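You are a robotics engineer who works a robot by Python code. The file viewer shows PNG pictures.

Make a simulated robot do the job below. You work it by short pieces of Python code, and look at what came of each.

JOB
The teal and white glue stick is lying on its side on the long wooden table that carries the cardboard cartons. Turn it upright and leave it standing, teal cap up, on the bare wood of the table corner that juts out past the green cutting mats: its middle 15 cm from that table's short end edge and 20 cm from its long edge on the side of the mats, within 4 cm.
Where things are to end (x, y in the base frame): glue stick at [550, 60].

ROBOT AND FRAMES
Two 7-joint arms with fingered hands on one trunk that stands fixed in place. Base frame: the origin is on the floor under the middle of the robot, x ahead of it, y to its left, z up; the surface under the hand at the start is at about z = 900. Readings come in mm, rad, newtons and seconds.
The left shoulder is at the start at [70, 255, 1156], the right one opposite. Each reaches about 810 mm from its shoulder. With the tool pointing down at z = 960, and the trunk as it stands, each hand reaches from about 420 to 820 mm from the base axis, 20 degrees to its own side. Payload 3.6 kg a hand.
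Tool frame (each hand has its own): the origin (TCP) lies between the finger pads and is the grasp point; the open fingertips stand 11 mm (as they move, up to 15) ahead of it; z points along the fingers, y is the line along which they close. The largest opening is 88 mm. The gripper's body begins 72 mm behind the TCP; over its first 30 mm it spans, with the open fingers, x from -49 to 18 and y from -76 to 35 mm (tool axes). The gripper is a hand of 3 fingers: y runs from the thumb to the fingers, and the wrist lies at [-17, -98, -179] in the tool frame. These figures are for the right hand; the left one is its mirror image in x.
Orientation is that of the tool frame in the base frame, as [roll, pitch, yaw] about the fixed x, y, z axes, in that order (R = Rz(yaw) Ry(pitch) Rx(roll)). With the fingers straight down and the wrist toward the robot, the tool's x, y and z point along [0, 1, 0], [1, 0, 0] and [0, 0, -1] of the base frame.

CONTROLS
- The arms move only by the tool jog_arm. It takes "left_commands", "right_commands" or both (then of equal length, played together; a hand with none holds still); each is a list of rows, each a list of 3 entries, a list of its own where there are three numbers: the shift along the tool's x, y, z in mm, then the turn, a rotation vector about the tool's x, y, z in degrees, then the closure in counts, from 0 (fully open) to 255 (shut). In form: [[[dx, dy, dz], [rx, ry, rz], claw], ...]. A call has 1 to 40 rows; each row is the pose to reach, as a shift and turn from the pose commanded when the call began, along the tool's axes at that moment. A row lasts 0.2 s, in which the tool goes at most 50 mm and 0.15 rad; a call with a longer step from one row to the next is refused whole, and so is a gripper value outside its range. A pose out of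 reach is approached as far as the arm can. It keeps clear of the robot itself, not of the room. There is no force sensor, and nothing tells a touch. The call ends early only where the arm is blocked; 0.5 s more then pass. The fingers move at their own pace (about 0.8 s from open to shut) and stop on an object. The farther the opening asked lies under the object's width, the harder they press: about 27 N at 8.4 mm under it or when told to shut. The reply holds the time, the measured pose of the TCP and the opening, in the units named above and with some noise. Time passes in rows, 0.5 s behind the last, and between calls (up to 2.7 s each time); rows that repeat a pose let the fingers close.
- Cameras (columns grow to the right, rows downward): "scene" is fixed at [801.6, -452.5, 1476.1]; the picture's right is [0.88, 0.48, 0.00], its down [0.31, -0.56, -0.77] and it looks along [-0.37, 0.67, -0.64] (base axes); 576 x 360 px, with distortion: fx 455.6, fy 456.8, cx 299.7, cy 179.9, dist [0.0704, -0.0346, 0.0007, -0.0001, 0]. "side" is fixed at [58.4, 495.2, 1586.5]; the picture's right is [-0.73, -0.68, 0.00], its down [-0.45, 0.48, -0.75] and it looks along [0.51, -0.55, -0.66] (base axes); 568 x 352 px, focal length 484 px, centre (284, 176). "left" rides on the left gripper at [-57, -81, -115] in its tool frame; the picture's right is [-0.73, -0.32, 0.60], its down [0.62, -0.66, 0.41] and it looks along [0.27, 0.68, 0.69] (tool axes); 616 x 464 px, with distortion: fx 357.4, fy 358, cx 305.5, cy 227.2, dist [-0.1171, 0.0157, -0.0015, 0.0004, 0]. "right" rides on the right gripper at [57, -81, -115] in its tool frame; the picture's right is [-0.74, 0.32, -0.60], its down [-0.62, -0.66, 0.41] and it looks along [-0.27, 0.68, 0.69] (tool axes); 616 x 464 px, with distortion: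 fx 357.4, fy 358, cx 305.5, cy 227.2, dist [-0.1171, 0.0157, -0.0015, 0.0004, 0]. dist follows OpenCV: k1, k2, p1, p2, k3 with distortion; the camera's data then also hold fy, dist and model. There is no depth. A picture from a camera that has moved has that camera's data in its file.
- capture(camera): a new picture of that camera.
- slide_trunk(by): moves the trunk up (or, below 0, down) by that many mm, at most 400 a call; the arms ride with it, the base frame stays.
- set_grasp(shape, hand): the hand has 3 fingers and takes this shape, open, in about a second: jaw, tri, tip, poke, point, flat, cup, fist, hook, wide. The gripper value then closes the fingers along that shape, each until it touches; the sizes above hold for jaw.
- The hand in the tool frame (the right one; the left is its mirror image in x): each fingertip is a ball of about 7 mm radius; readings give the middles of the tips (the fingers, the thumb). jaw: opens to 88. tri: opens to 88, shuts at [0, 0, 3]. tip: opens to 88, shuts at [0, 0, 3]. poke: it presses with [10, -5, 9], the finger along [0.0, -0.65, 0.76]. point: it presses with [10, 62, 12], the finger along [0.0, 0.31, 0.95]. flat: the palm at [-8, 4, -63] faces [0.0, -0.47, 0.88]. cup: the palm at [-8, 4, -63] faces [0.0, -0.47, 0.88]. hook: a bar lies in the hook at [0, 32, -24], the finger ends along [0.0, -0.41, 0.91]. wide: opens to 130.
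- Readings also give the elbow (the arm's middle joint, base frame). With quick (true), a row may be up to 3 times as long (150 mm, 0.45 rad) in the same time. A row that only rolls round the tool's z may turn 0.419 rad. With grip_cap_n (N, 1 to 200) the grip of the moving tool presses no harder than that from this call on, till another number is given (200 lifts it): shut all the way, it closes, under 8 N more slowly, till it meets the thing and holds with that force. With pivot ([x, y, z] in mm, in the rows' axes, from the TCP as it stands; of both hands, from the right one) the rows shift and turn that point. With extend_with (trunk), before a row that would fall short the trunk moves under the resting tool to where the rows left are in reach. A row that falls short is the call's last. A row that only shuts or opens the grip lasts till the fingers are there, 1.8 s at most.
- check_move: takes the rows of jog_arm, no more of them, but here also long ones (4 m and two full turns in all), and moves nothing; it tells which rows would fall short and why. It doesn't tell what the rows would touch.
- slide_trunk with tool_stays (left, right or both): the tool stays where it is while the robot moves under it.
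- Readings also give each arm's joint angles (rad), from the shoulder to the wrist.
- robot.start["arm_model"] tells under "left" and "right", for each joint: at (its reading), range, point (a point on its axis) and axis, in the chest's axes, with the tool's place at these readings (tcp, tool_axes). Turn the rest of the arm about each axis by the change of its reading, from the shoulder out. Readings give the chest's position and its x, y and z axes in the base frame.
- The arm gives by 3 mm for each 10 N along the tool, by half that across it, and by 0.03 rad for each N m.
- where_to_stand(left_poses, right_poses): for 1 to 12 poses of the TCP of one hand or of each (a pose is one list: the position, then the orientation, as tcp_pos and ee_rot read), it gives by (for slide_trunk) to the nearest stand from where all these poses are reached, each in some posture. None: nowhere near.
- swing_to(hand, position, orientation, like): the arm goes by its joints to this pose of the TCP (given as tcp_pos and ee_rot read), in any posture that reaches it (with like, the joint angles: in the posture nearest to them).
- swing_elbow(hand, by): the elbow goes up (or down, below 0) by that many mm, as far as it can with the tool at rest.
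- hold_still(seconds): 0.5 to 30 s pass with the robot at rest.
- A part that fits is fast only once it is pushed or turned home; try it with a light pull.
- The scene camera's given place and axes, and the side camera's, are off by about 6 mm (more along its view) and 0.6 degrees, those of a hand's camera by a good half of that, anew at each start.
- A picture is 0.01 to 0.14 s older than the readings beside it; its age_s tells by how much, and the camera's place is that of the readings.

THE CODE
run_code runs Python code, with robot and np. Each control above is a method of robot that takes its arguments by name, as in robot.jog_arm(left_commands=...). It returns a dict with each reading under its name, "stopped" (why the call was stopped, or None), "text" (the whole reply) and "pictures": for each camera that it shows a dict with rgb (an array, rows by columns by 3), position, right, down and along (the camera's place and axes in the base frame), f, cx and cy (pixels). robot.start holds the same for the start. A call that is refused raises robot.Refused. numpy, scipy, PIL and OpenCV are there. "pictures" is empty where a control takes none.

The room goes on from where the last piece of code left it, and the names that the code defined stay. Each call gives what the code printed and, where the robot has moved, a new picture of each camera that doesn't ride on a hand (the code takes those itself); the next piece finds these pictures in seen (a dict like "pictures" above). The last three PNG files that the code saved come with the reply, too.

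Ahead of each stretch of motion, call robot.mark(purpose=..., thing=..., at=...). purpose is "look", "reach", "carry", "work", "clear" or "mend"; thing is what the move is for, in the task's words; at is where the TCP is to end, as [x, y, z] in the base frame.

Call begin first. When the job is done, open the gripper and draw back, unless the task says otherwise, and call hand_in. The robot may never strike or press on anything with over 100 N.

Request:
begin()

```text
The code runs in /workdir/runs/start0.
clock: 0.0
left_tcp_pos: [499.1, 269.1, 1138.3]
left_ee_rot: [-3.14, 0.001, 1.57]
left_width: 87.8
left_shape: jaw
left_fingertips: [[-10.4, 51.2, 3.5], [10.0, 51.4, 2.4], [0.6, -50.8, 0.8]]
left_joint angles: [1.391, 0.763, -0.557, 2.028, 1.052, -2.016, 0.801]
left_elbow: [300.7, 457.5, 1107.6]
right_tcp_pos: [501.4, -92.0, 1155.8]
right_ee_rot: [-3.139, 0.001, 1.572]
right_width: 87.6
right_shape: jaw
right_fingertips: [[9.6, 51.0, 3.0], [-10.0, 50.8, 3.6], [0.3, -51.3, 1.2]]
right_joint angles: [1.707, 0.375, -0.963, 1.876, 1.051, -2.018, 1.192]
right_elbow: [369.4, -347.2, 1175.5]
trunk travel left (down, up): [-300.0, 457.0]
chest position: [54.2, 0.2, 1157.5]
chest axes: [[0.9911, -0.0003, -0.1334], [0.0002, 1.0, -0.0005], [0.1334, 0.0005, 0.9911]]
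at 0 s; pictures: scene, side
```

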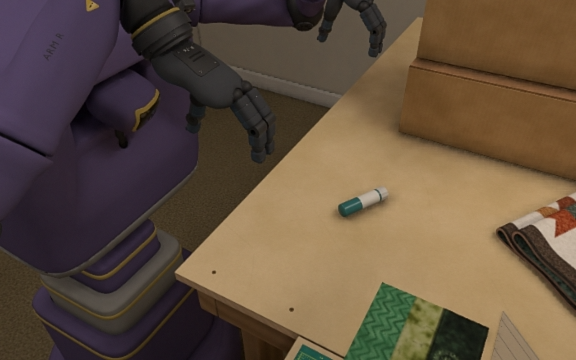

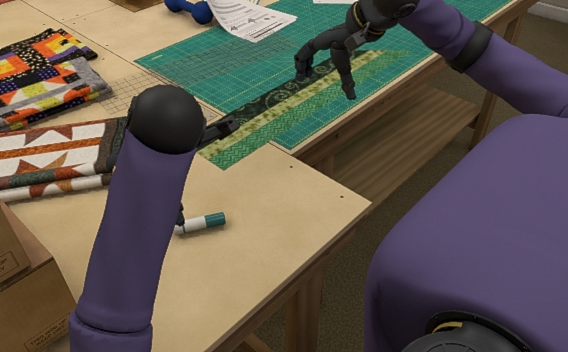

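```python
import cv2, numpy as np
from PIL import Image
S=robot.start
print(S.keys())
print(S['arm_model'])
P={}
for c in ['scene','side','left','right']:
    r=robot.capture(camera=c)
    P[c]=r['pictures'][c]
    print(c,{k:v for k,v in P[c].items() if k!='rgb'})
def save(n,img,s=2,box=None):
    if box: img=img[box[1]:box[3],box[0]:box[2]]
    Image.fromarray(cv2.resize(img,None,fx=s,fy=s,interpolation=cv2.INTER_CUBIC)).save(n)
save('l.png',P['left']['rgb']);save('r.png',P['right']['rgb']);save('sc.png',P['scene']['rgb'],2.5)
```

```text
dict_keys(['stopped', 'text', 'clock', 'left_tcp_pos', 'left_ee_rot', 'left_width', 'left_shape', 'left_fingertips', 'left_joint angles', 'left_elbow', 'right_tcp_pos', 'right_ee_rot', 'right_width', 'right_shape', 'right_fingertips', 'right_joint angles', 'right_elbow', 'trunk travel left (down, up)', 'chest position', 'chest axes', 'pictures', 'arm_model'])
{'left': {'at': [1.3905, 0.76323, -0.55693, 2.02825, 1.05226, -2.01586, 0.80058], 'range': [[-1.15192, 2.96706], [-0.40143, 2.56563], [-2.56563, 2.56563], [0.03491, 2.51327], [-2.86234, 2.86234], [-2.00713, 2.00713], [-3.00197, 3.00197]], 'point': [[15.6, 186.0, 0.6], [15.6, 254.0, 0.6], [82.2, 318.7, -11.2], [252.4, 458.6, -16.4], [290.7, 412.0, 59.2], [318.6, 285.0, 205.6], [357.3, 285.0, 166.6]], 'axis': [[0.0001, -1.0, -0.0005], [0.1757, -0.0005, 0.9844], [-0.7113, -0.6914, 0.1266], [0.4849, -0.613, -0.6238], [-0.1424, 0.6484, -0.7479], [-0.5091, -0.696, -0.5064], [-0.7048, -0.0005, 0.7094]], 'slides': [False, False, False, False, False, False, False], 'tcp': [439.8, 268.4, 41.6], 'tool_axes': [[0.0, 1.0, 0.0007], [0.9907, -0.0001, 0.136], [0.136, 0.0007, -0.9907]]}, 'right': {'at': [1.70711, 0.37577, -0.96272, 1.87588, 1.05069, -2.01725, 1.19241], 'range': [[-1.15192, 2.96706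], [-0.40143, 2.56563], [-2.56563, 2.56563], [0.03491, 2.51327], [-2.86234, 2.86234], [-2.00713, 2.00713], [-3.00197, 3.00197]], 'point': [[15.7, -187.2, 0.4], [15.7, -255.2, 0.3], [101.9, -289.6, 12.5], [309.4, -347.5, 58.5], [330.7, -273.8, 117.3], [317.3, -109.6, 223.3], [356.1, -109.6, 184.3]], 'axis': [[0.0001, -1.0, -0.0005], [0.1396, 0.0005, -0.9902], [0.9211, -0.367, 0.1296], [-0.3221, -0.5319, 0.7832], [-0.0683, 0.8382, 0.5411], [0.6593, -0.3692, 0.655], [0.7049, 0.0002, -0.7093]], 'slides': [False, False, False, False, False, False, False], 'tcp': [438.6, -92.8, 59.3], 'tool_axes': [[-0.0004, 1.0, 0.0], [0.9907, 0.0004, 0.136], [0.136, 0.0, -0.9907]]}}
scene {'position': array([ 801.6, -452.5, 1476.1]), 'right': array([0.8771, 0.4803, 0.    ]), 'down': array([ 0.3079, -0.5622, -0.7676]), 'along': array([-0.3687,  0.6732, -0.641 ]), 'f': 455.6, 'cx': 299.7, 'cy': 179.9, 'fy': 456.8, 'dist': array([ 0.0704, -0.0346,  0.0007, -0.0001,  0.    ]), 'model': 'radial', 'age_s': 0.027}
side {'position': array([  58.4,  495.2, 1586.5]), 'right': array([-0.7326, -0.6806,  0.    ]), 'down': array([-0.4466,  0.4807, -0.7546]), 'along': array([ 0.5136, -0.5528, -0.6562]), 'f': 483.6, 'cx': 284.0, 'cy': 176.0, 'age_s': 0.017}
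left {'position': array([ 420.4,  212.7, 1253.6]), 'right': array([-0.3186, -0.7342, -0.5995]), 'down': array([-0.6659,  0.6235, -0.4096]), 'along': array([ 0.6745,  0.2687, -0.6876]), 'f': 357.4, 'cx': 305.5, 'cy': 227.2, 'fy': 358.0, 'dist': array([-0.1171,  0.0157, -0.0015,  0.0004,  0.    ]), 'model': 'radial', 'age_s': 0.034}
right {'position': array([ 422.7,  -34.3, 1270.6]), 'right': array([ 0.3194, -0.7344,  0.5988]), 'down': array([-0.6648, -0.624 , -0.4108]), 'along': array([ 0.6753, -0.2668, -0.6875]), 'f': 357.4, 'cx': 305.5, 'cy': 227.2, 'fy': 358.0, 'dist': array([-0.1171,  0.0157, -0.0015,  0.0004,  0.    ]), 'model': 'radial', 'age_s': 0.023}
at 0 s; pictures: l.png, r.png, sc.png
```

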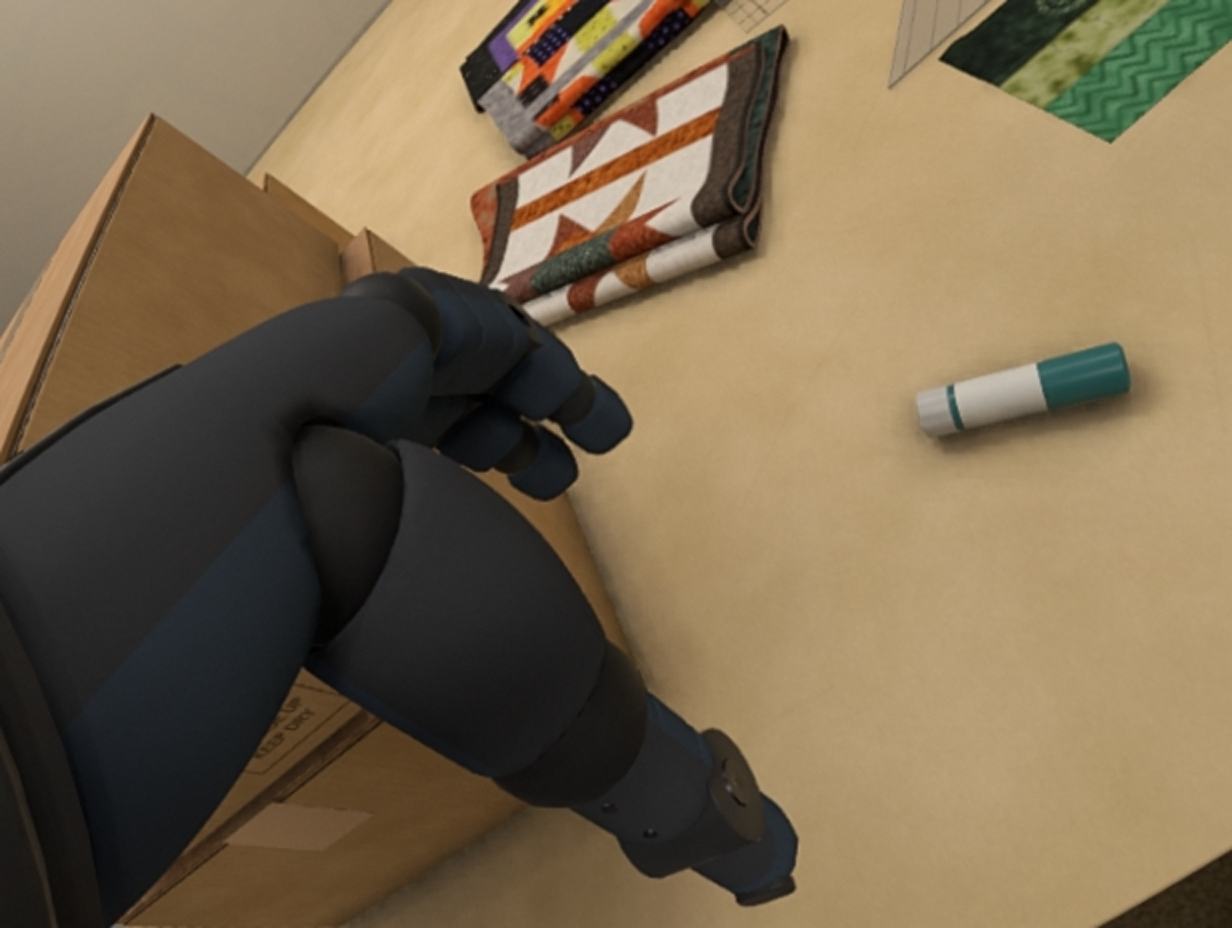

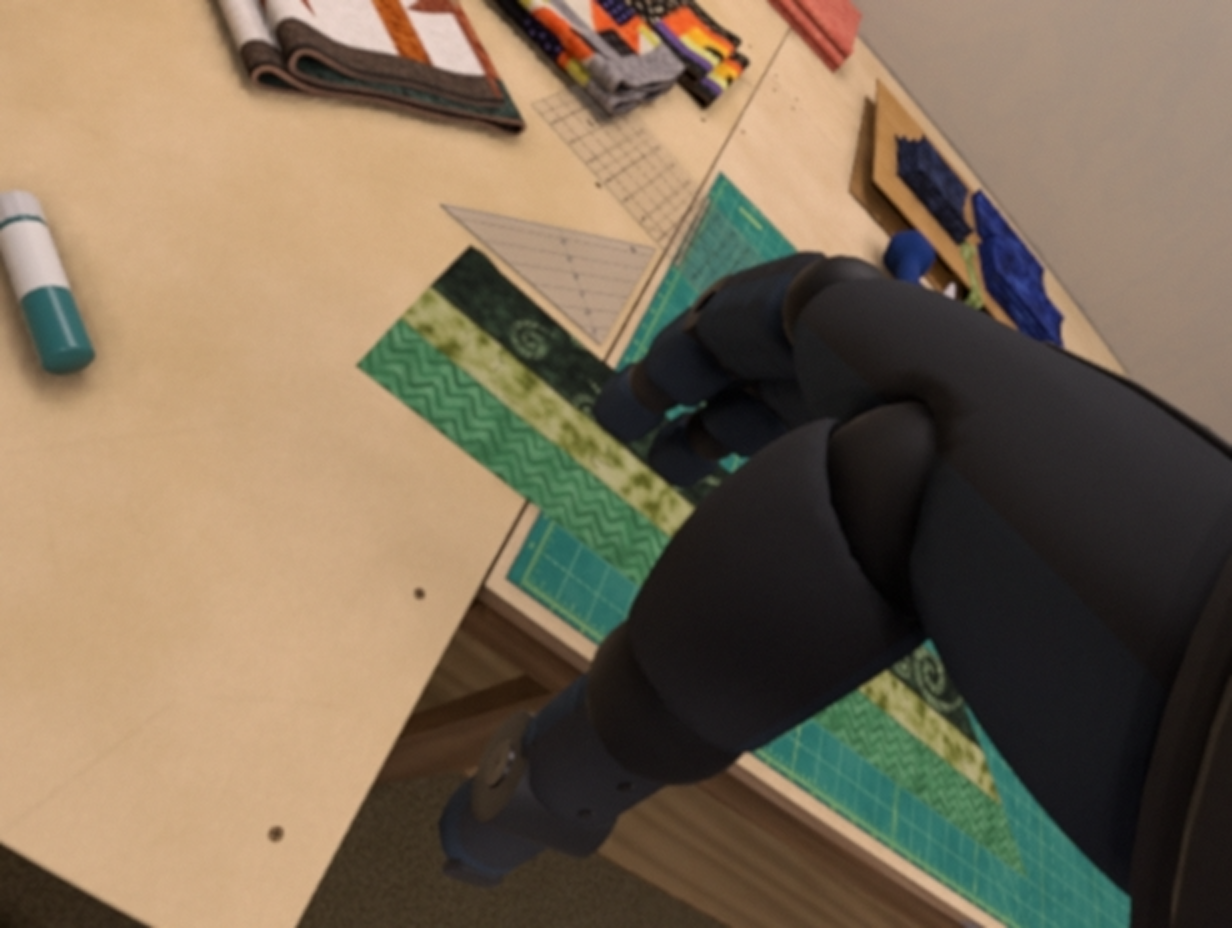

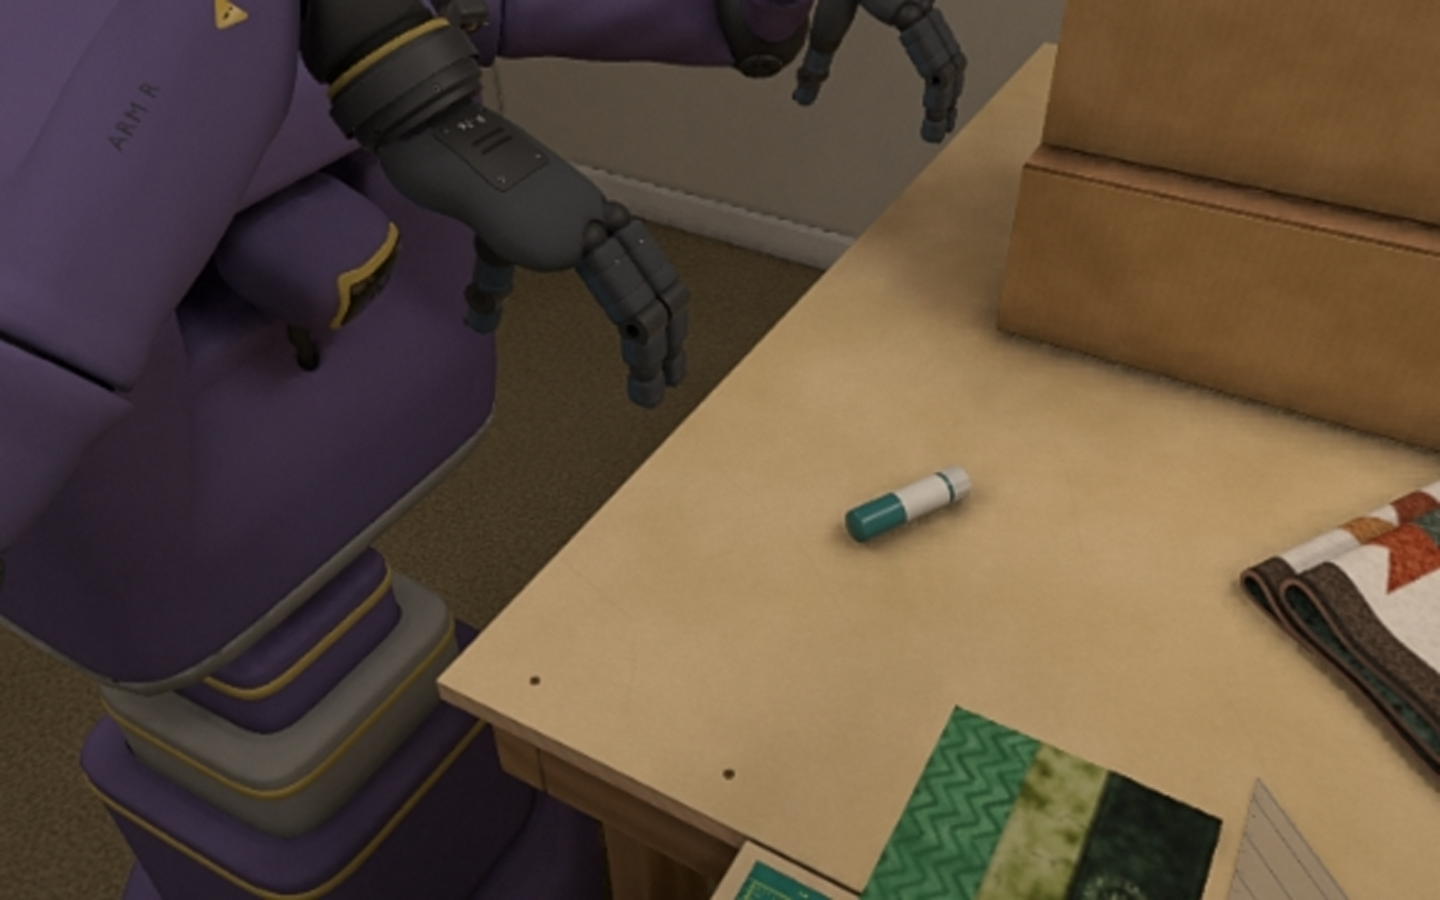

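```python
def crop(img,cx,cy,w=90,h=60,s=8):
    x0=max(0,cx-w//2);y0=max(0,cy-h//2)
    c=cv2.resize(img[y0:y0+h,x0:x0+w],None,fx=s,fy=s,interpolation=cv2.INTER_CUBIC)
    return c,x0,y0
def grid(img,box,s=8,step=10):
    x0,y0,x1,y1=box
    c=cv2.resize(img[y0:y1,x0:x1],None,fx=s,fy=s,interpolation=cv2.INTER_CUBIC).copy()
    for x in range((x0+step-1)//step*step,x1,step):
        X=int((x-x0+.5)*s); cv2.line(c,(X,0),(X,10),(255,255,0),1); cv2.putText(c,str(x),(X+2,22),0,.4,(255,255,255),1)
        for y in range((y0+step-1)//step*step,y1,step):
            cv2.circle(c,(X,int((y-y0+.5)*s)),1,(255,0,0),-1)
    for y in range((y0+step-1)//step*step,y1,step):
        Y=int((y-y0+.5)*s); cv2.putText(c,str(y),(0,Y),0,.4,(255,255,255),1)
    return c
a=np.vstack([np.hstack([grid(P['scene']['rgb'],(325,170,405,230)),grid(P['side']['rgb'],(160,195,240,255))])])
Image.fromarray(a).save('a.png')
Image.fromarray(grid(P['left']['rgb'],(445,160,580,230))).save('b.png')
Image.fromarray(grid(P['right']['rgb'],(0,85,70,200))).save('c.png')
```

```text
at 0 s; pictures: a.png, b.png, c.png
```

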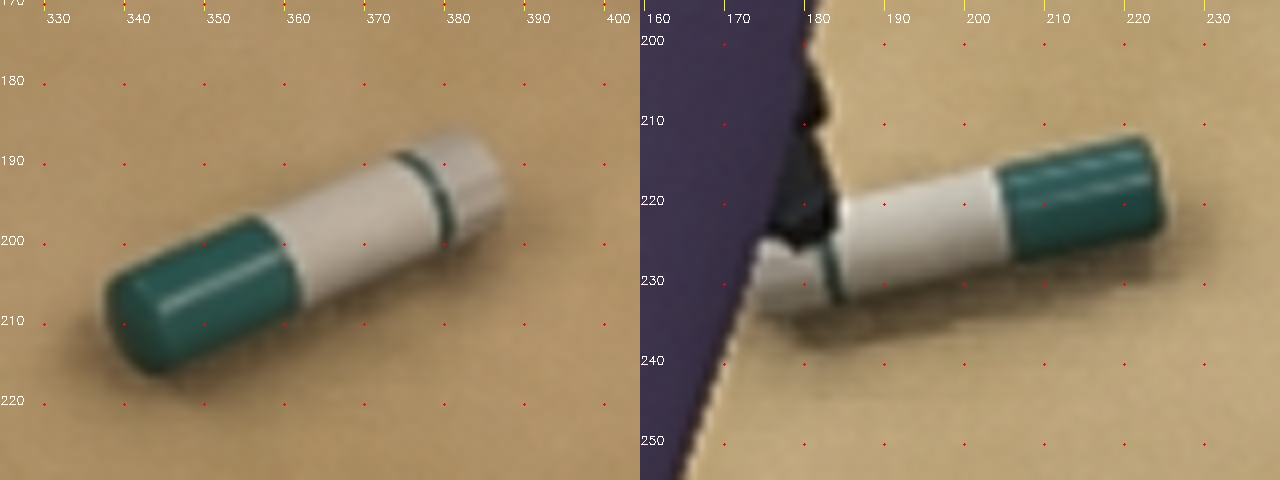

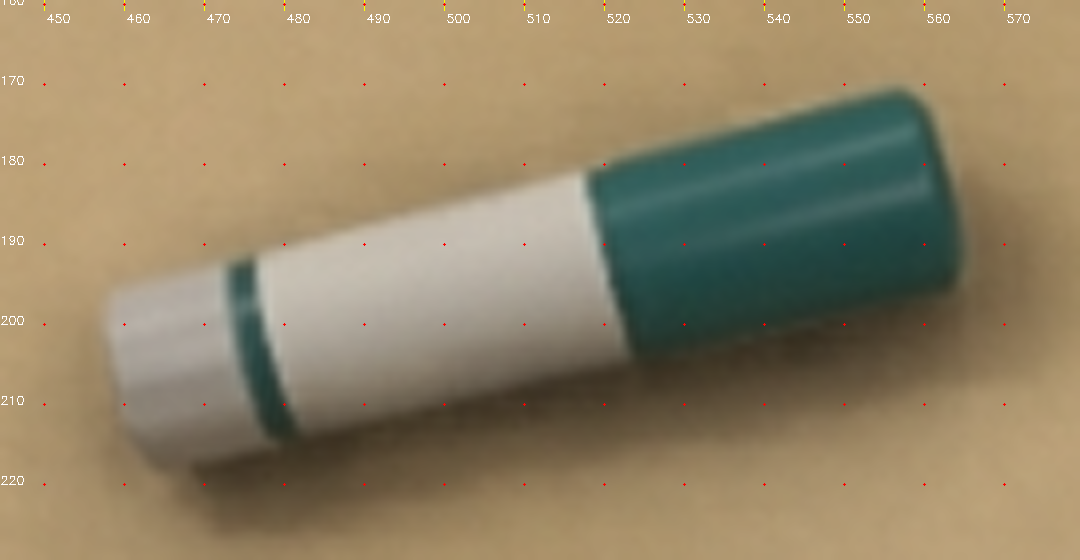

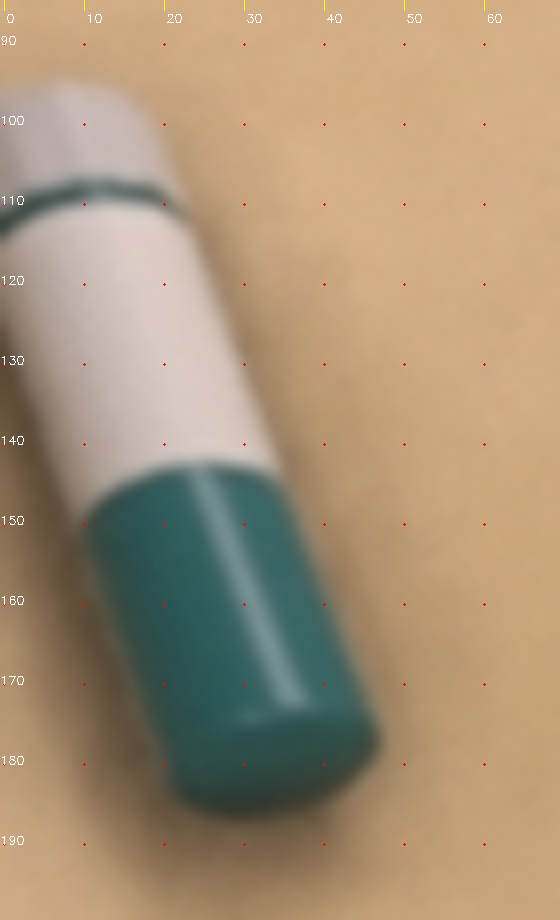

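```python
def KD(p):
    K=np.array([[p['f'],0,p['cx']],[0,p.get('fy',p['f']),p['cy']],[0,0,1.]])
    return K,np.array(p.get('dist',np.zeros(5)),float)
def ray(p,uv):
    K,D=KD(p)
    n=cv2.undistortPointsIter(np.array([[uv]],float),K,D,None,None,(3,100,1e-9))[0,0]
    d=n[0]*np.array(p['right'])+n[1]*np.array(p['down'])+np.array(p['along'])
    return np.array(p['position'],float),d/np.linalg.norm(d)
def proj(p,X):
    K,D=KD(p); X=np.atleast_2d(X)-np.array(p['position'])
    c=X@np.array([p['right'],p['down'],p['along']]).T
    return cv2.projectPoints(c,np.zeros(3),np.zeros(3),K,D)[0][:,0]
def tri(obs):
    A=np.zeros((3,3));b=np.zeros(3);rs=[]
    for p,uv in obs:
        o,d=ray(p,uv);M=np.eye(3)-np.outer(d,d);A+=M;b+=M@o;rs.append((o,M))
    X=np.linalg.solve(A,b)
    return X.round(1),[round(float(np.linalg.norm(M@(X-o))),1) for o,M in rs]
def onz(p,uv,z):
    o,d=ray(p,uv);return (o+d*(z-o[2])/d[2]).round(1)
sc,sd,L,R=[P[k] for k in ['scene','side','left','right']]
print('boundary',tri([(sc,(359.2,202.3)),(sd,(205,221.2)),(L,(520.8,192.5)),(R,(22.3,147.5))]))
print('boundary LR',tri([(L,(520.8,192.5)),(R,(22.3,147.5))]))
print('ring',tri([(sc,(377.2,194.2)),(sd,(183,226.4)),(L,(477,203)),(R,(10.8,113))]))
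print('ring LR',tri([(L,(477,203)),(R,(10.8,113))]))
print('cap end',tri([(sc,(341.4,210)),(sd,(224,217.7)),(L,(562,183)),(R,(34,180))]))
print('base end',tri([(sc,(384,191)),(L,(462,207)),(R,(7,101))]))
print('screw1',tri([(sc,(213.6,271.8)),(sd,(342,197)),(R,(137.6,416.5))]))
print('screw2',tri([(sc,(291,309.2)),(sd,(291.5,167)),(R,(209.6,296.5))]))
print('cloth corner',tri([(sc,(382.4,282)),(L,(555,71)),(R,(178.5,182.5))]))
print('cloth corner LR',tri([(L,(555,71)),(R,(178.5,182.5))]))
print('cloth corner2 LR',tri([(L,(470,29.5)),(R,(236,122.5))]))
for z in (900,):
    print('corner',onz(sc,(175.2,273),z),onz(sd,(372,203),z))
    print('short edge',onz(sc,(417,17),z),onz(sc,(330,109),z),onz(sd,(300,280),z),onz(L,(615,425),z),onz(R,(0,421),z),onz(R,(75,463),z))
    print('long edge',onz(sc,(297,336),z),onz(R,(150,460),z),onz(R,(262,250),z))
    print('box',onz(sc,(399,131),z),onz(sc,(575,179),z))
    print('quilt',onz(sc,(497,234),z),onz(sc,(575,312),z))
```

```text
boundary (array([601.8, 130.2, 917.1]), [2.8, 1.2, 3.9, 1.5])
boundary LR (array([597.5, 129.3, 921.6]), [1.5, 1.5])
ring (array([622.6, 166.6, 916.7]), [2.4, 0.7, 3.8, 1.5])
ring LR (array([618.4, 165.1, 921.3]), [1.7, 1.7])
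cap end (array([582.8,  98.4, 916.3]), [1.5, 1.3, 3.1, 1.3])
base end (array([630.2, 180.1, 916.5]), [2.9, 4.0, 1.3])
screw1 (array([ 462.3, -112.1,  903.2]), [1.6, 1.5, 3.1])
screw2 (array([ 602.1, -112.1,  902.8]), [1.8, 1.7, 3.2])
cloth corner (array([700. ,  -2.6, 901.8]), [1.1, 2.6, 2.3])
cloth corner LR (array([695.5,  -1.3, 907.2]), [1.6, 1.6])
cloth corner2 LR (array([847.6,  -1.2, 908.5]), [2.3, 2.3])
corner [ 407.8 -141.8  900. ] [ 407.7 -143.6  900. ]
short edge [ 406.4 1093.6  900. ] [406.3 421.7 900. ] [388.3  99.4 900. ] [404.1 197.6 900. ] [409.  -18.2 900. ] [409.7 -85.5 900. ]
long edge [ 629.3 -145.7  900. ] [ 438.6 -140.4  900. ] [ 702.4 -136.5  900. ]
box [584.1 410.4 900. ] [936.9 411.5 900. ]
quilt [835.  188.5 900. ] [960.   83.6 900. ]
at 0 s; pictures: none, as the robot has not moved
```

```python
from scipy.spatial.transform import Rotation as Rot, Slerp
def Rm(rpy): return Rot.from_euler('xyz',rpy).as_matrix()
def rpy(M): return Rot.from_matrix(M).as_euler('xyz')
# diameter
for p,a,b in [(L,(517.6,180.8),(523.8,204.3)),(R,(10,150.5),(34.6,144.4)),(sc,(356,196.5),(362.3,208)),(sd,(204,215.2),(206,227.2))]:
    X=np.array([601,130,914.]);o,d1=ray(p,a);o,d2=ray(p,b)
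    u=np.array([-.5,-.866,0]); 
    def dist(d):
        n=np.cross(d,u);n/=np.linalg.norm(n);return n@(X-o)
    print('dia',abs(dist(d1)-dist(d2)))
u=np.array([-.502,-.865,0])
def Rpick(th,u=u):
    th=np.radians(th); z=-np.cos(th)*np.array([0,0,1.])-np.sin(th)*u
    x=-np.cos(th)*u+np.sin(th)*np.array([0,0,1.])
    return np.column_stack([x,np.cross(z,x),z])
def Rplace(th,psi):
    th=np.radians(th);psi=np.radians(psi);h=np.array([np.cos(psi),np.sin(psi),0])
    z=np.cos(th)*h-np.sin(th)*np.array([0,0,1.]); x=-np.cos(th)*np.array([0,0,1.])-np.sin(th)*h
    return np.column_stack([x,np.cross(z,x),z])
def rows_from(p0,R0,poses,cl):
    out=[]
    for i,(p,M) in enumerate(poses):
        c=cl[i] if hasattr(cl,'__len__') else cl
        out.append([(R0.T@(np.array(p)-p0)).round(2).tolist(),np.degrees(Rot.from_matrix(R0.T@M).as_rotvec()).round(3).tolist(),int(c)])
    return out
p0=np.array(S['left_tcp_pos']);R0=Rm(S['left_ee_rot'])
for th in (0,15,25):
  for psi in (-50,-70,-90):
    poses=[([600,130,1000],Rpick(th)),([600,130,918],Rpick(th)),([590,120,1010],Rpick(th)),([550,60,1010],Rplace(th,psi)),([550,60,960],Rplace(th,psi))]
    r=robot.check_move(left_commands=rows_from(p0,R0,poses,0))
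    print(th,psi,r['text'])
print(r.keys())
```

```text
dia 23.53641266106556
dia 22.919363915075564
dia 23.513773623449914
dia 23.12523775490778
0 -50 every row is in reach
left fingertips at the last pose, as now bent (base frame): [[591.0, 91.0, 971.0], [591.0, 91.0, 951.0], [512.0, 27.0, 960.0]]
0 -70 every row is in reach
left fingertips at the last pose, as now bent (base frame): [[599.0, 75.0, 971.0], [599.0, 75.0, 951.0], [502.0, 42.0, 960.0]]
0 -90 every row is in reach
left fingertips at the last pose, as now bent (base frame): [[601.0, 57.0, 971.0], [601.0, 57.0, 951.0], [499.0, 59.0, 960.0]]
15 -50 every row is in reach
left fingertips at the last pose, as now bent (base frame): [[593.0, 89.0, 969.0], [589.0, 93.0, 950.0], [512.0, 27.0, 960.0]]
15 -70 every row is in reach
left fingertips at the last pose, as now bent (base frame): [[600.0, 72.0, 969.0], [598.0, 77.0, 950.0], [502.0, 42.0, 960.0]]
15 -90 every row is in reach
left fingertips at the last pose, as now bent (base frame): [[601.0, 55.0, 969.0], [601.0, 60.0, 950.0], [499.0, 59.0, 960.0]]
25 -50 every row is in reach
left fingertips at the last pose, as now bent (base frame): [[594.0, 88.0, 968.0], [588.0, 94.0, 950.0], [512.0, 27.0, 960.0]]
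25 -70 every row is in reach
left fingertips at the last pose, as now bent (base frame): [[600.0, 71.0, 968.0], [597.0, 79.0, 950.0], [502.0, 42.0, 960.0]]
25 -90 every row is in reach
left fingertips at the last pose, as now bent (base frame): [[601.0, 53.0, 968.0], [601.0, 62.0, 950.0], [499.0, 59.0, 960.0]]
dict_keys(['stopped', 'text', 'every row is in reach', 'left fingertips at the last pose, as now bent (base frame)', 'pictures'])
at 0 s; pictures: scene, side
```

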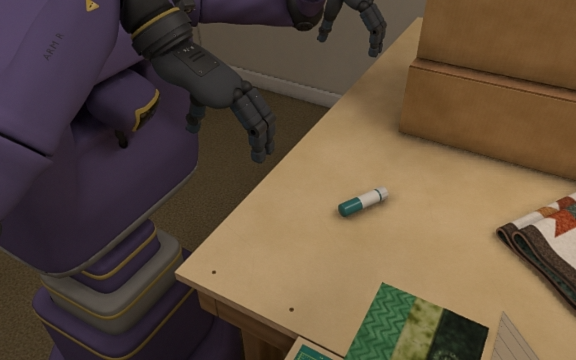

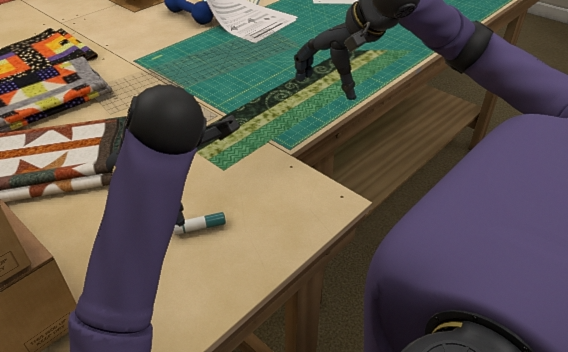

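```python
AM=S['arm_model']['left']
CP=np.array(S['chest position']);CA=np.array(S['chest axes']).T
def fk(q,CP=CP,CA=CA):
    M=np.eye(3);t=np.zeros(3);pts=[];axs=[]
    for i in range(7):
        a=np.array(AM['axis'][i]);a=a/np.linalg.norm(a);p=np.array(AM['point'][i])
        pts.append(CP+CA@(M@p+t));axs.append(CA@M@a)
        Ri=Rot.from_rotvec(a*(q[i]-AM['at'][i])).as_matrix()
        t=M@(p-Ri@p)+t;M=M@Ri
    return CP+CA@(M@np.array(AM['tcp'])+t),CA@M@np.array(AM['tool_axes']).T,np.array(pts),np.array(axs)
lo,hi=np.array(AM['range']).T
def ik(q,p,M):
    q=np.array(q,float)
    for it in range(60):
        pp,MM,pts,axs=fk(q)
        e=np.r_[(p-pp)/300,Rot.from_matrix(M@MM.T).as_rotvec()]
        if np.linalg.norm(e)<1e-4:break
        J=np.vstack([np.cross(axs,pp-pts).T/300,axs.T])
        q=np.clip(q+J.T@np.linalg.solve(J@J.T+1e-4*np.eye(6),e)*.7,lo,hi)
    return q
def interp(a,b,n):
    sl=Slerp([0,1],Rot.from_matrix([a[1],b[1]]))
    return [(np.array(a[0])*(1-t)+np.array(b[0])*t,sl(t).as_matrix()) for t in np.linspace(0,1,n+1)[1:]]
np.set_printoptions(suppress=True,precision=3,linewidth=150)
print(fk(AM['at'])[0],fk(AM['at'])[2].round(0))
for th in (0,12):
  for psi in (-50,-70,-90):
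    poses=[(p0,R0),([600,130,1000],Rpick(th)),([600,130,918],Rpick(th)),([590,120,1010],Rpick(th)),([550,60,1010],Rplace(th,psi)),([550,60,960],Rplace(th,psi))]
    q=AM['at']
    for k in range(5):
        for p,M in interp(poses[k],poses[k+1],8): q=ik(q,p,M)
        if k in(1,4): print(th,psi,k,q.round(2),fk(q)[2][3:].round(0).tolist())
```

```text
[ 495.689  268.489 1139.926] [[  70.  186. 1156.]
 [  70.  254. 1156.]
 [ 134.  319. 1135.]
 [ 302.  459. 1107.]
 [ 350.  412. 1177.]
 [ 397.  285. 1319.]
 [ 431.  285. 1275.]]
0 -50 1 [ 1.09  0.47 -0.85  1.59  0.83 -1.32  0.28] [[318.0, 376.0, 1008.0], [398.0, 326.0, 1026.0], [524.0, 194.0, 1097.0], [552.0, 177.0, 1053.0]]
0 -50 4 [ 0.12 -0.15 -0.29  1.98 -0.15 -0.43  1.57] [[95.0, 200.0, 848.0], [187.0, 174.0, 861.0], [360.0, 134.0, 943.0], [414.0, 122.0, 943.0]]
0 -70 1 [ 1.09  0.47 -0.85  1.59  0.83 -1.32  0.28] [[318.0, 376.0, 1008.0], [398.0, 326.0, 1026.0], [524.0, 194.0, 1097.0], [552.0, 177.0, 1053.0]]
0 -70 4 [ 0.27  0.15 -0.32  1.91  0.66 -0.46  1.16] [[139.0, 291.0, 853.0], [231.0, 261.0, 864.0], [397.0, 195.0, 943.0], [443.0, 165.0, 943.0]]
0 -90 1 [ 1.09  0.47 -0.85  1.59  0.83 -1.32  0.28] [[318.0, 376.0, 1008.0], [398.0, 326.0, 1026.0], [524.0, 194.0, 1097.0], [552.0, 177.0, 1053.0]]
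0 -90 4 [ 0.41  0.22 -0.26  1.71  1.42 -0.7   0.56] [[183.0, 314.0, 870.0], [277.0, 294.0, 875.0], [452.0, 239.0, 943.0], [485.0, 195.0, 943.0]]
12 -50 1 [ 1.15  0.47 -0.98  1.66  0.66 -1.37  0.34] [[325.0, 374.0, 1018.0], [398.0, 313.0, 1034.0], [505.0, 161.0, 1097.0], [538.0, 152.0, 1054.0]]
12 -50 4 [ 0.26  0.07 -0.47  2.06 -0.31 -0.8   1.83] [[137.0, 264.0, 850.0], [219.0, 219.0, 875.0], [360.0, 134.0, 981.0], [413.0, 122.0, 972.0]]
12 -70 1 [ 1.15  0.47 -0.98  1.66  0.66 -1.37  0.34] [[325.0, 374.0, 1018.0], [398.0, 313.0, 1034.0], [505.0, 161.0, 1097.0], [538.0, 152.0, 1054.0]]
12 -70 4 [ 0.34  0.23 -0.38  1.99  0.43 -0.69  1.36] [[162.0, 314.0, 862.0], [248.0, 277.0, 884.0], [397.0, 194.0, 981.0], [443.0, 165.0, 972.0]]
12 -90 1 [ 1.15  0.47 -0.98  1.66  0.66 -1.37  0.34] [[325.0, 374.0, 1018.0], [398.0, 313.0, 1034.0], [505.0, 161.0, 1097.0], [538.0, 152.0, 1054.0]]
12 -90 4 [ 0.49  0.32 -0.35  1.79  1.17 -0.75  0.79] [[200.0, 343.0, 885.0], [291.0, 314.0, 899.0], [452.0, 239.0, 981.0], [485.0, 196.0, 972.0]]
at 0 s; pictures: none, as the robot has not moved
```

```python
def ease(t): return t*t*(3-2*t)
def seg(a,b,n,f=ease):
    sl=Slerp([0,1],Rot.from_matrix([a[1],b[1]]))
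    return [(np.array(a[0])*(1-f(t))+np.array(b[0])*f(t),sl(np.clip(f(t),0,1)).as_matrix()) for t in np.linspace(0,1,n+1)[1:]]
cmd=[p0.copy(),R0.copy()]
def go(poses,cl,**kw):
    global cmd,last
    rows=rows_from(cmd[0],cmd[1],poses,cl)
    last=robot.jog_arm(left_commands=rows,**kw)
    print('stopped:',last['stopped'])
    for k in ['clock','left_tcp_pos','left_ee_rot','left_width','left_fingertips','left_joint angles','left_elbow','chest position']: print(k,last.get(k))
    cmd=[np.array(poses[-1][0],float),poses[-1][1]]
    print('err',np.array(last['left_tcp_pos'])-cmd[0],np.degrees(Rot.from_matrix(Rm(last['left_ee_rot'])@cmd[1].T).as_rotvec()))
    return last
TH=10
G=np.array([602.,132.,919.]);RG=Rpick(TH)
pre=G-RG[:,2]*65
robot.mark(purpose='reach',thing='glue stick',at=G.tolist())
n=9
go(seg(cmd,(pre,RG),n),np.linspace(0,95,n+1)[1:])
P1={c:robot.capture(camera=c)['pictures'][c] for c in ['left','right','scene','side']}
save('l.png',P1['left']['rgb']);save('r.png',P1['right']['rgb'],1.5)
```

```text
stopped: None
clock 3.0
left_tcp_pos [597.1, 123.3, 985.0]
left_ee_rot [-3.14, -0.174, 1.048]
left_width 55.1
left_fingertips [[-9.5, 34.8, 2.6], [9.3, 35.0, 2.4], [0.9, -34.7, 3.2]]
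left_joint angles [1.328, 0.492, -1.021, 1.7, 0.826, -1.452, 0.41]
left_elbow [341.1, 381.8, 1064.2]
chest position [54.5, -0.2, 1157.5]
err [0.766 1.063 1.987] [0.019 0.093 0.19 ]
at 3 s; pictures: scene, side, l.png, r.png
```

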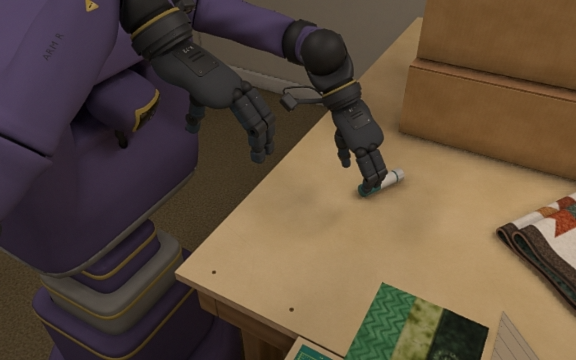

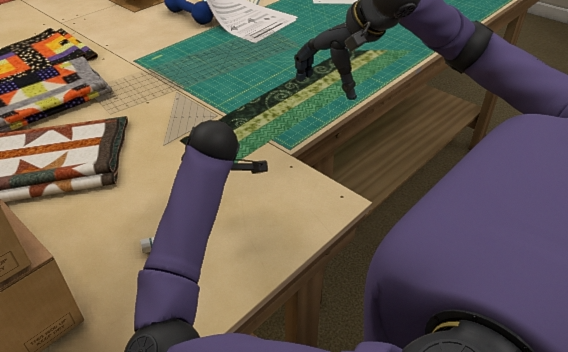

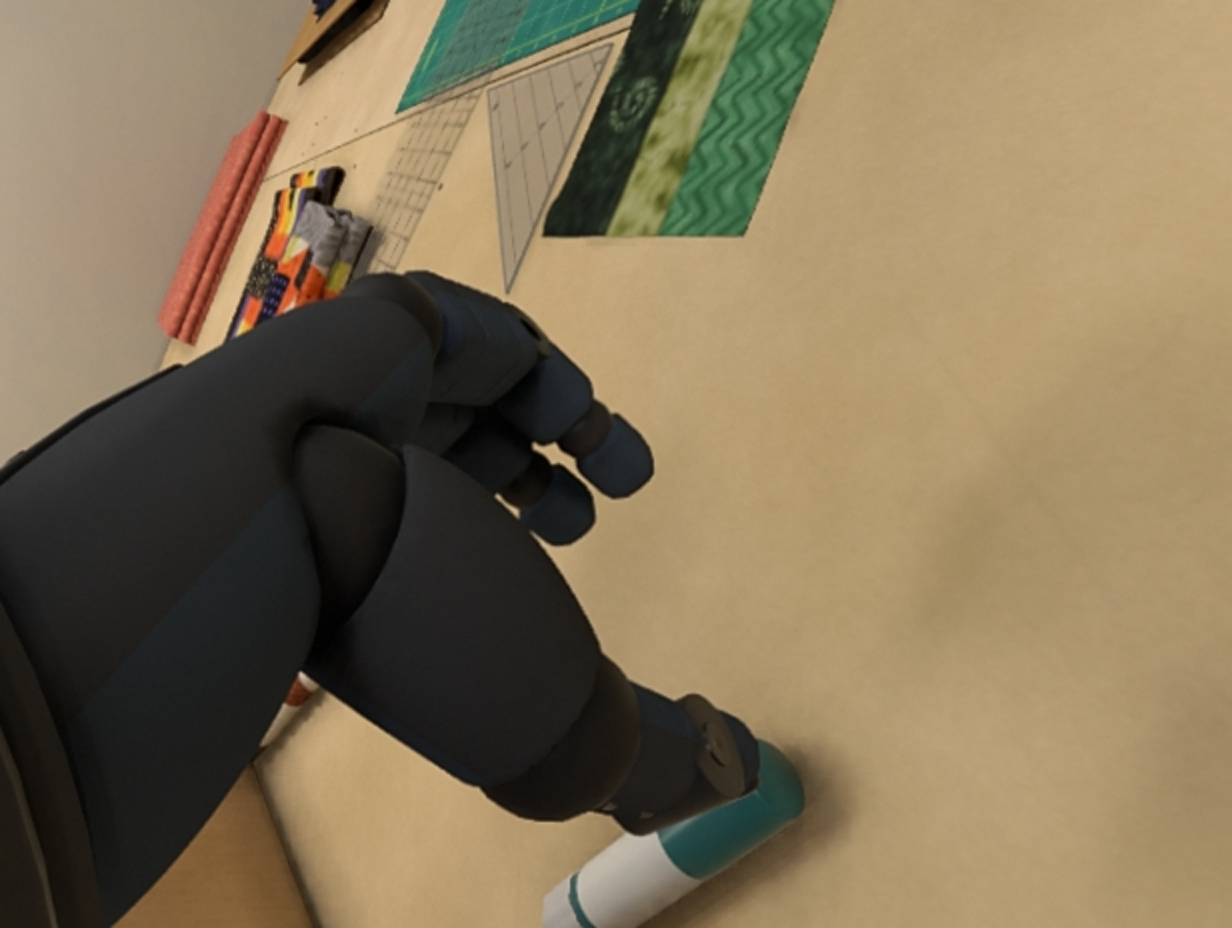

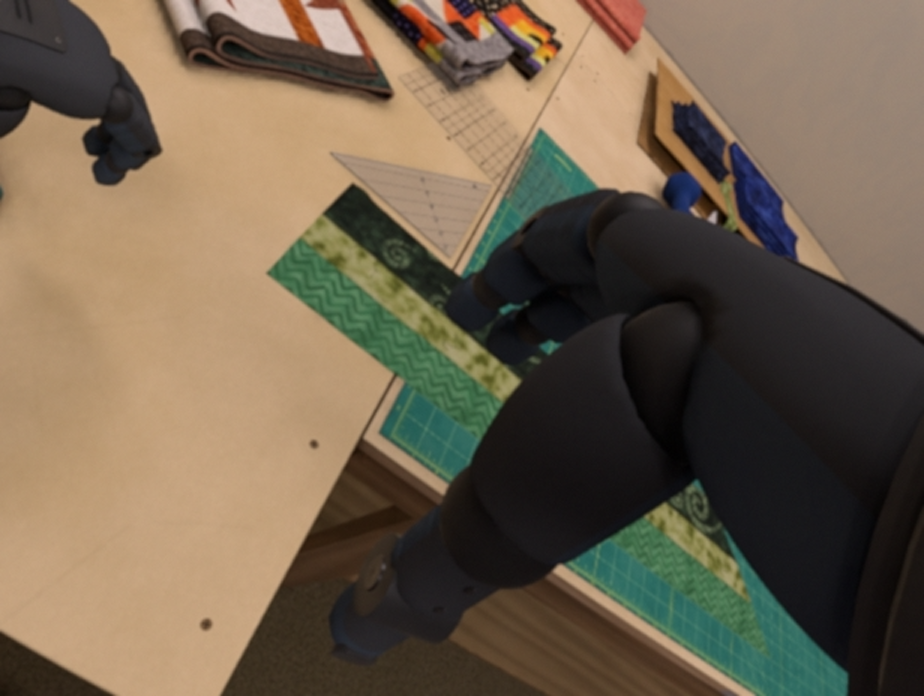

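```python
P2={c:robot.capture(camera=c)['pictures'][c] for c in ['left','right','scene','side']}
a=np.hstack([grid(P1['scene']['rgb'],(345,155,420,215)),grid(P2['scene']['rgb'],(345,155,420,215))])
b=np.hstack([grid(P1['side']['rgb'],(115,215,190,275)),grid(P2['side']['rgb'],(115,215,190,275))])
Image.fromarray(np.vstack([a,b])).save('a.png')
Image.fromarray(grid(P2['left']['rgb'],(260,355,420,464))).save('b.png')
for c in P2: print(c,np.abs(P1[c]['rgb'].astype(int)-P2[c]['rgb']).max(),{k:v for k,v in P2[c].items() if k in('position','age_s')})
L1=P2['left']
print(onz(L1,(338,428),913),onz(L1,(393,391),913),onz(L1,(290,454),913))
print(onz(sc,(401,174),913),onz(sc,(362,191),913))
```

```text
left 6 {'position': array([ 489. ,   97.4, 1088.9]), 'age_s': 0.039}
right 16 {'position': array([ 422.6,  -34.7, 1271. ]), 'age_s': 0.028}
scene 5 {'position': array([ 801.6, -452.5, 1476.1]), 'age_s': 0.032}
side 5 {'position': array([  58.4,  495.2, 1586.5]), 'age_s': 0.021}
[606.5 198.3 913. ] [584.2 159.7 913. ] [631.6 236.7 913. ]
[642.5 249.6 913. ] [595.5 166.5 913. ]
at 3 s; pictures: a.png, b.png
```

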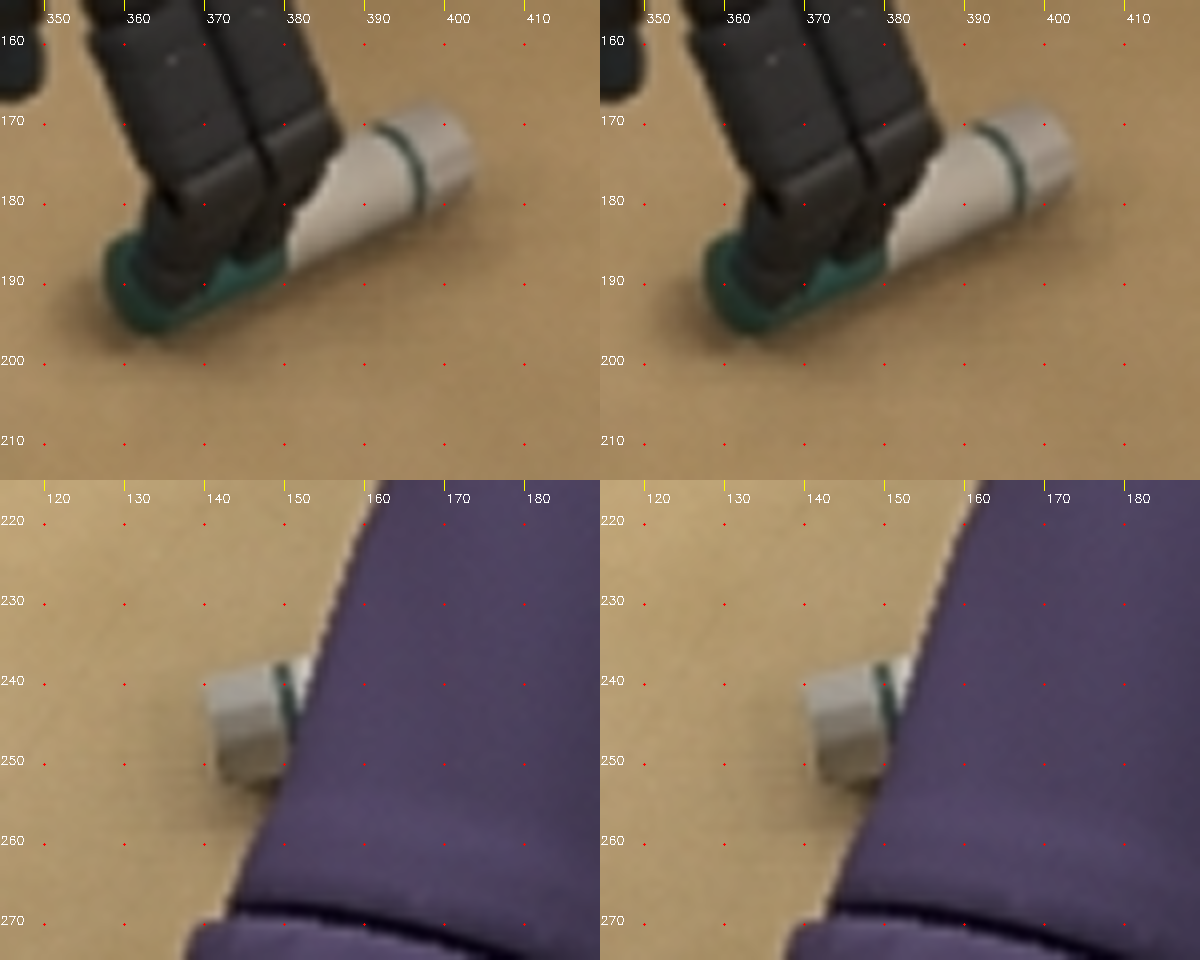

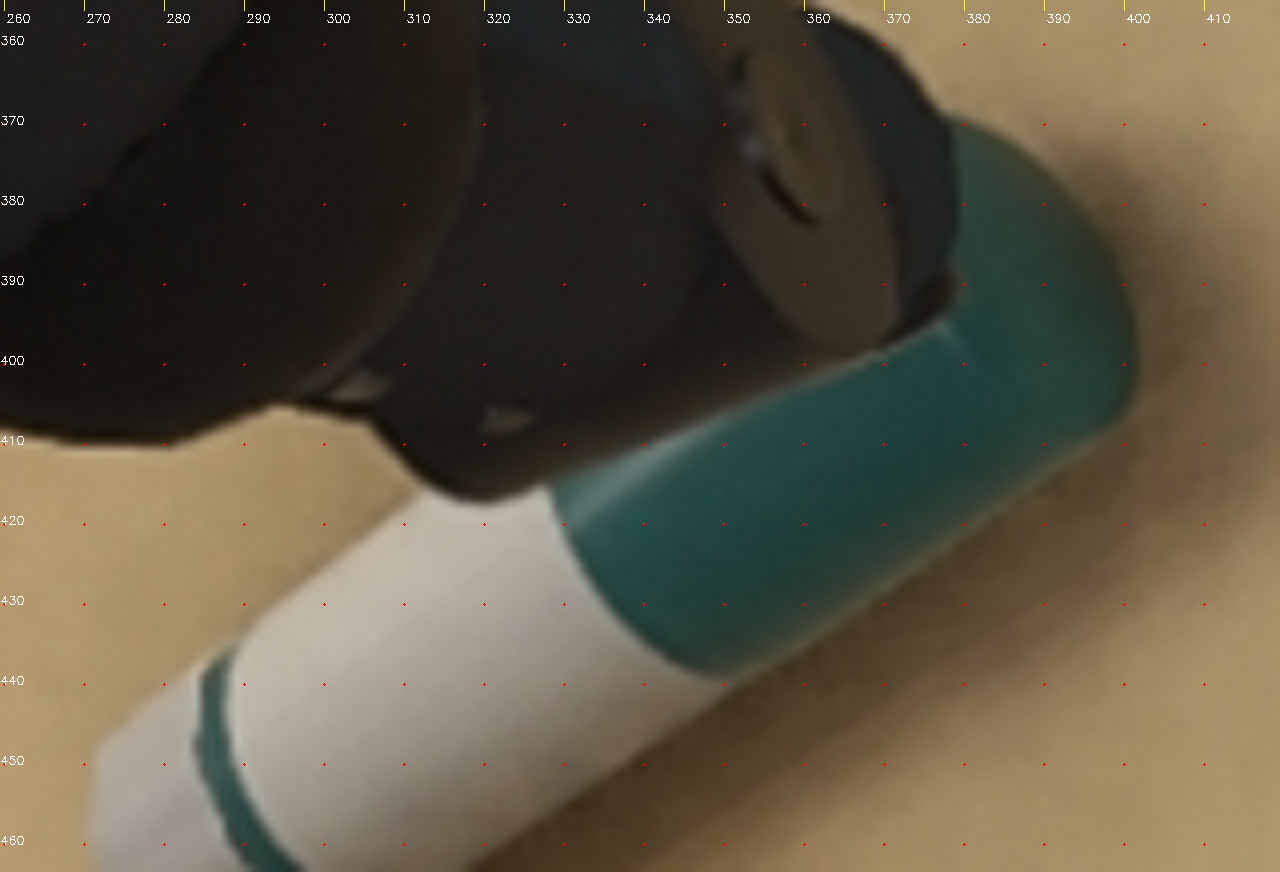

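```python
def tiles(lst,w=24,s=10,cols=5):
    T=[]
    for name,p,(x,y) in lst:
        img=cv2.copyMakeBorder(p['rgb'],50,50,50,50,cv2.BORDER_CONSTANT)
        x=int(round(x));y=int(round(y))
        c=cv2.resize(img[y+50-w//2:y+50+w//2+1,x+50-w//2:x+50+w//2+1],None,fx=s,fy=s,interpolation=cv2.INTER_CUBIC).copy()
        m=int((w//2+.5)*s)
        for i in range(-2,3):
            for j in range(-2,3): cv2.circle(c,(m+i*5*s,m+j*5*s),2 if i==j==0 else 1,(255,0,0),-1)
        cv2.putText(c,f'{name} {x},{y}',(2,14),0,.5,(255,255,255),1)
        T.append(c)
    while len(T)%cols:T.append(np.zeros_like(T[0]))
    return np.vstack([np.hstack(T[i:i+cols]) for i in range(0,len(T),cols)])
sd1=P2['side']
lst=[('c1 sc',sc,(382,282)),('c1 sd',sd1,(222,169)),('c1 L',L,(555,71)),('c1 L1',L1,(372,117)),('c1 R',R,(178,182)),
('c2 sc',sc,(488,327)),('tri sd',sd1,(162,146)),('c2 L',L,(470,29)),('c2 L1',L1,(271,118)),('c2 R',R,(236,122)),
('t sc',sc,(503,311)),('t2 sd',sd1,(178,92)),('t L',L,(445,44)),('t L1',L1,(254,146)),('t R',R,(220,102)),
('s1 sc',sc,(214,272)),('s1 sd',sd,(342,197)),('s1 R',R,(138,416)),('t2 L1',L1,(243,44)),('t2 R',R,(327,124)),
('s2 sc',sc,(291,309)),('s2 sd',sd,(291,167)),('s2 R',R,(210,296)),('k sc',sc,(175,273)),('k sd',sd,(372,203))]
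Image.fromarray(tiles(lst)).save('a.png')
```

```text
at 3 s; pictures: a.png
```

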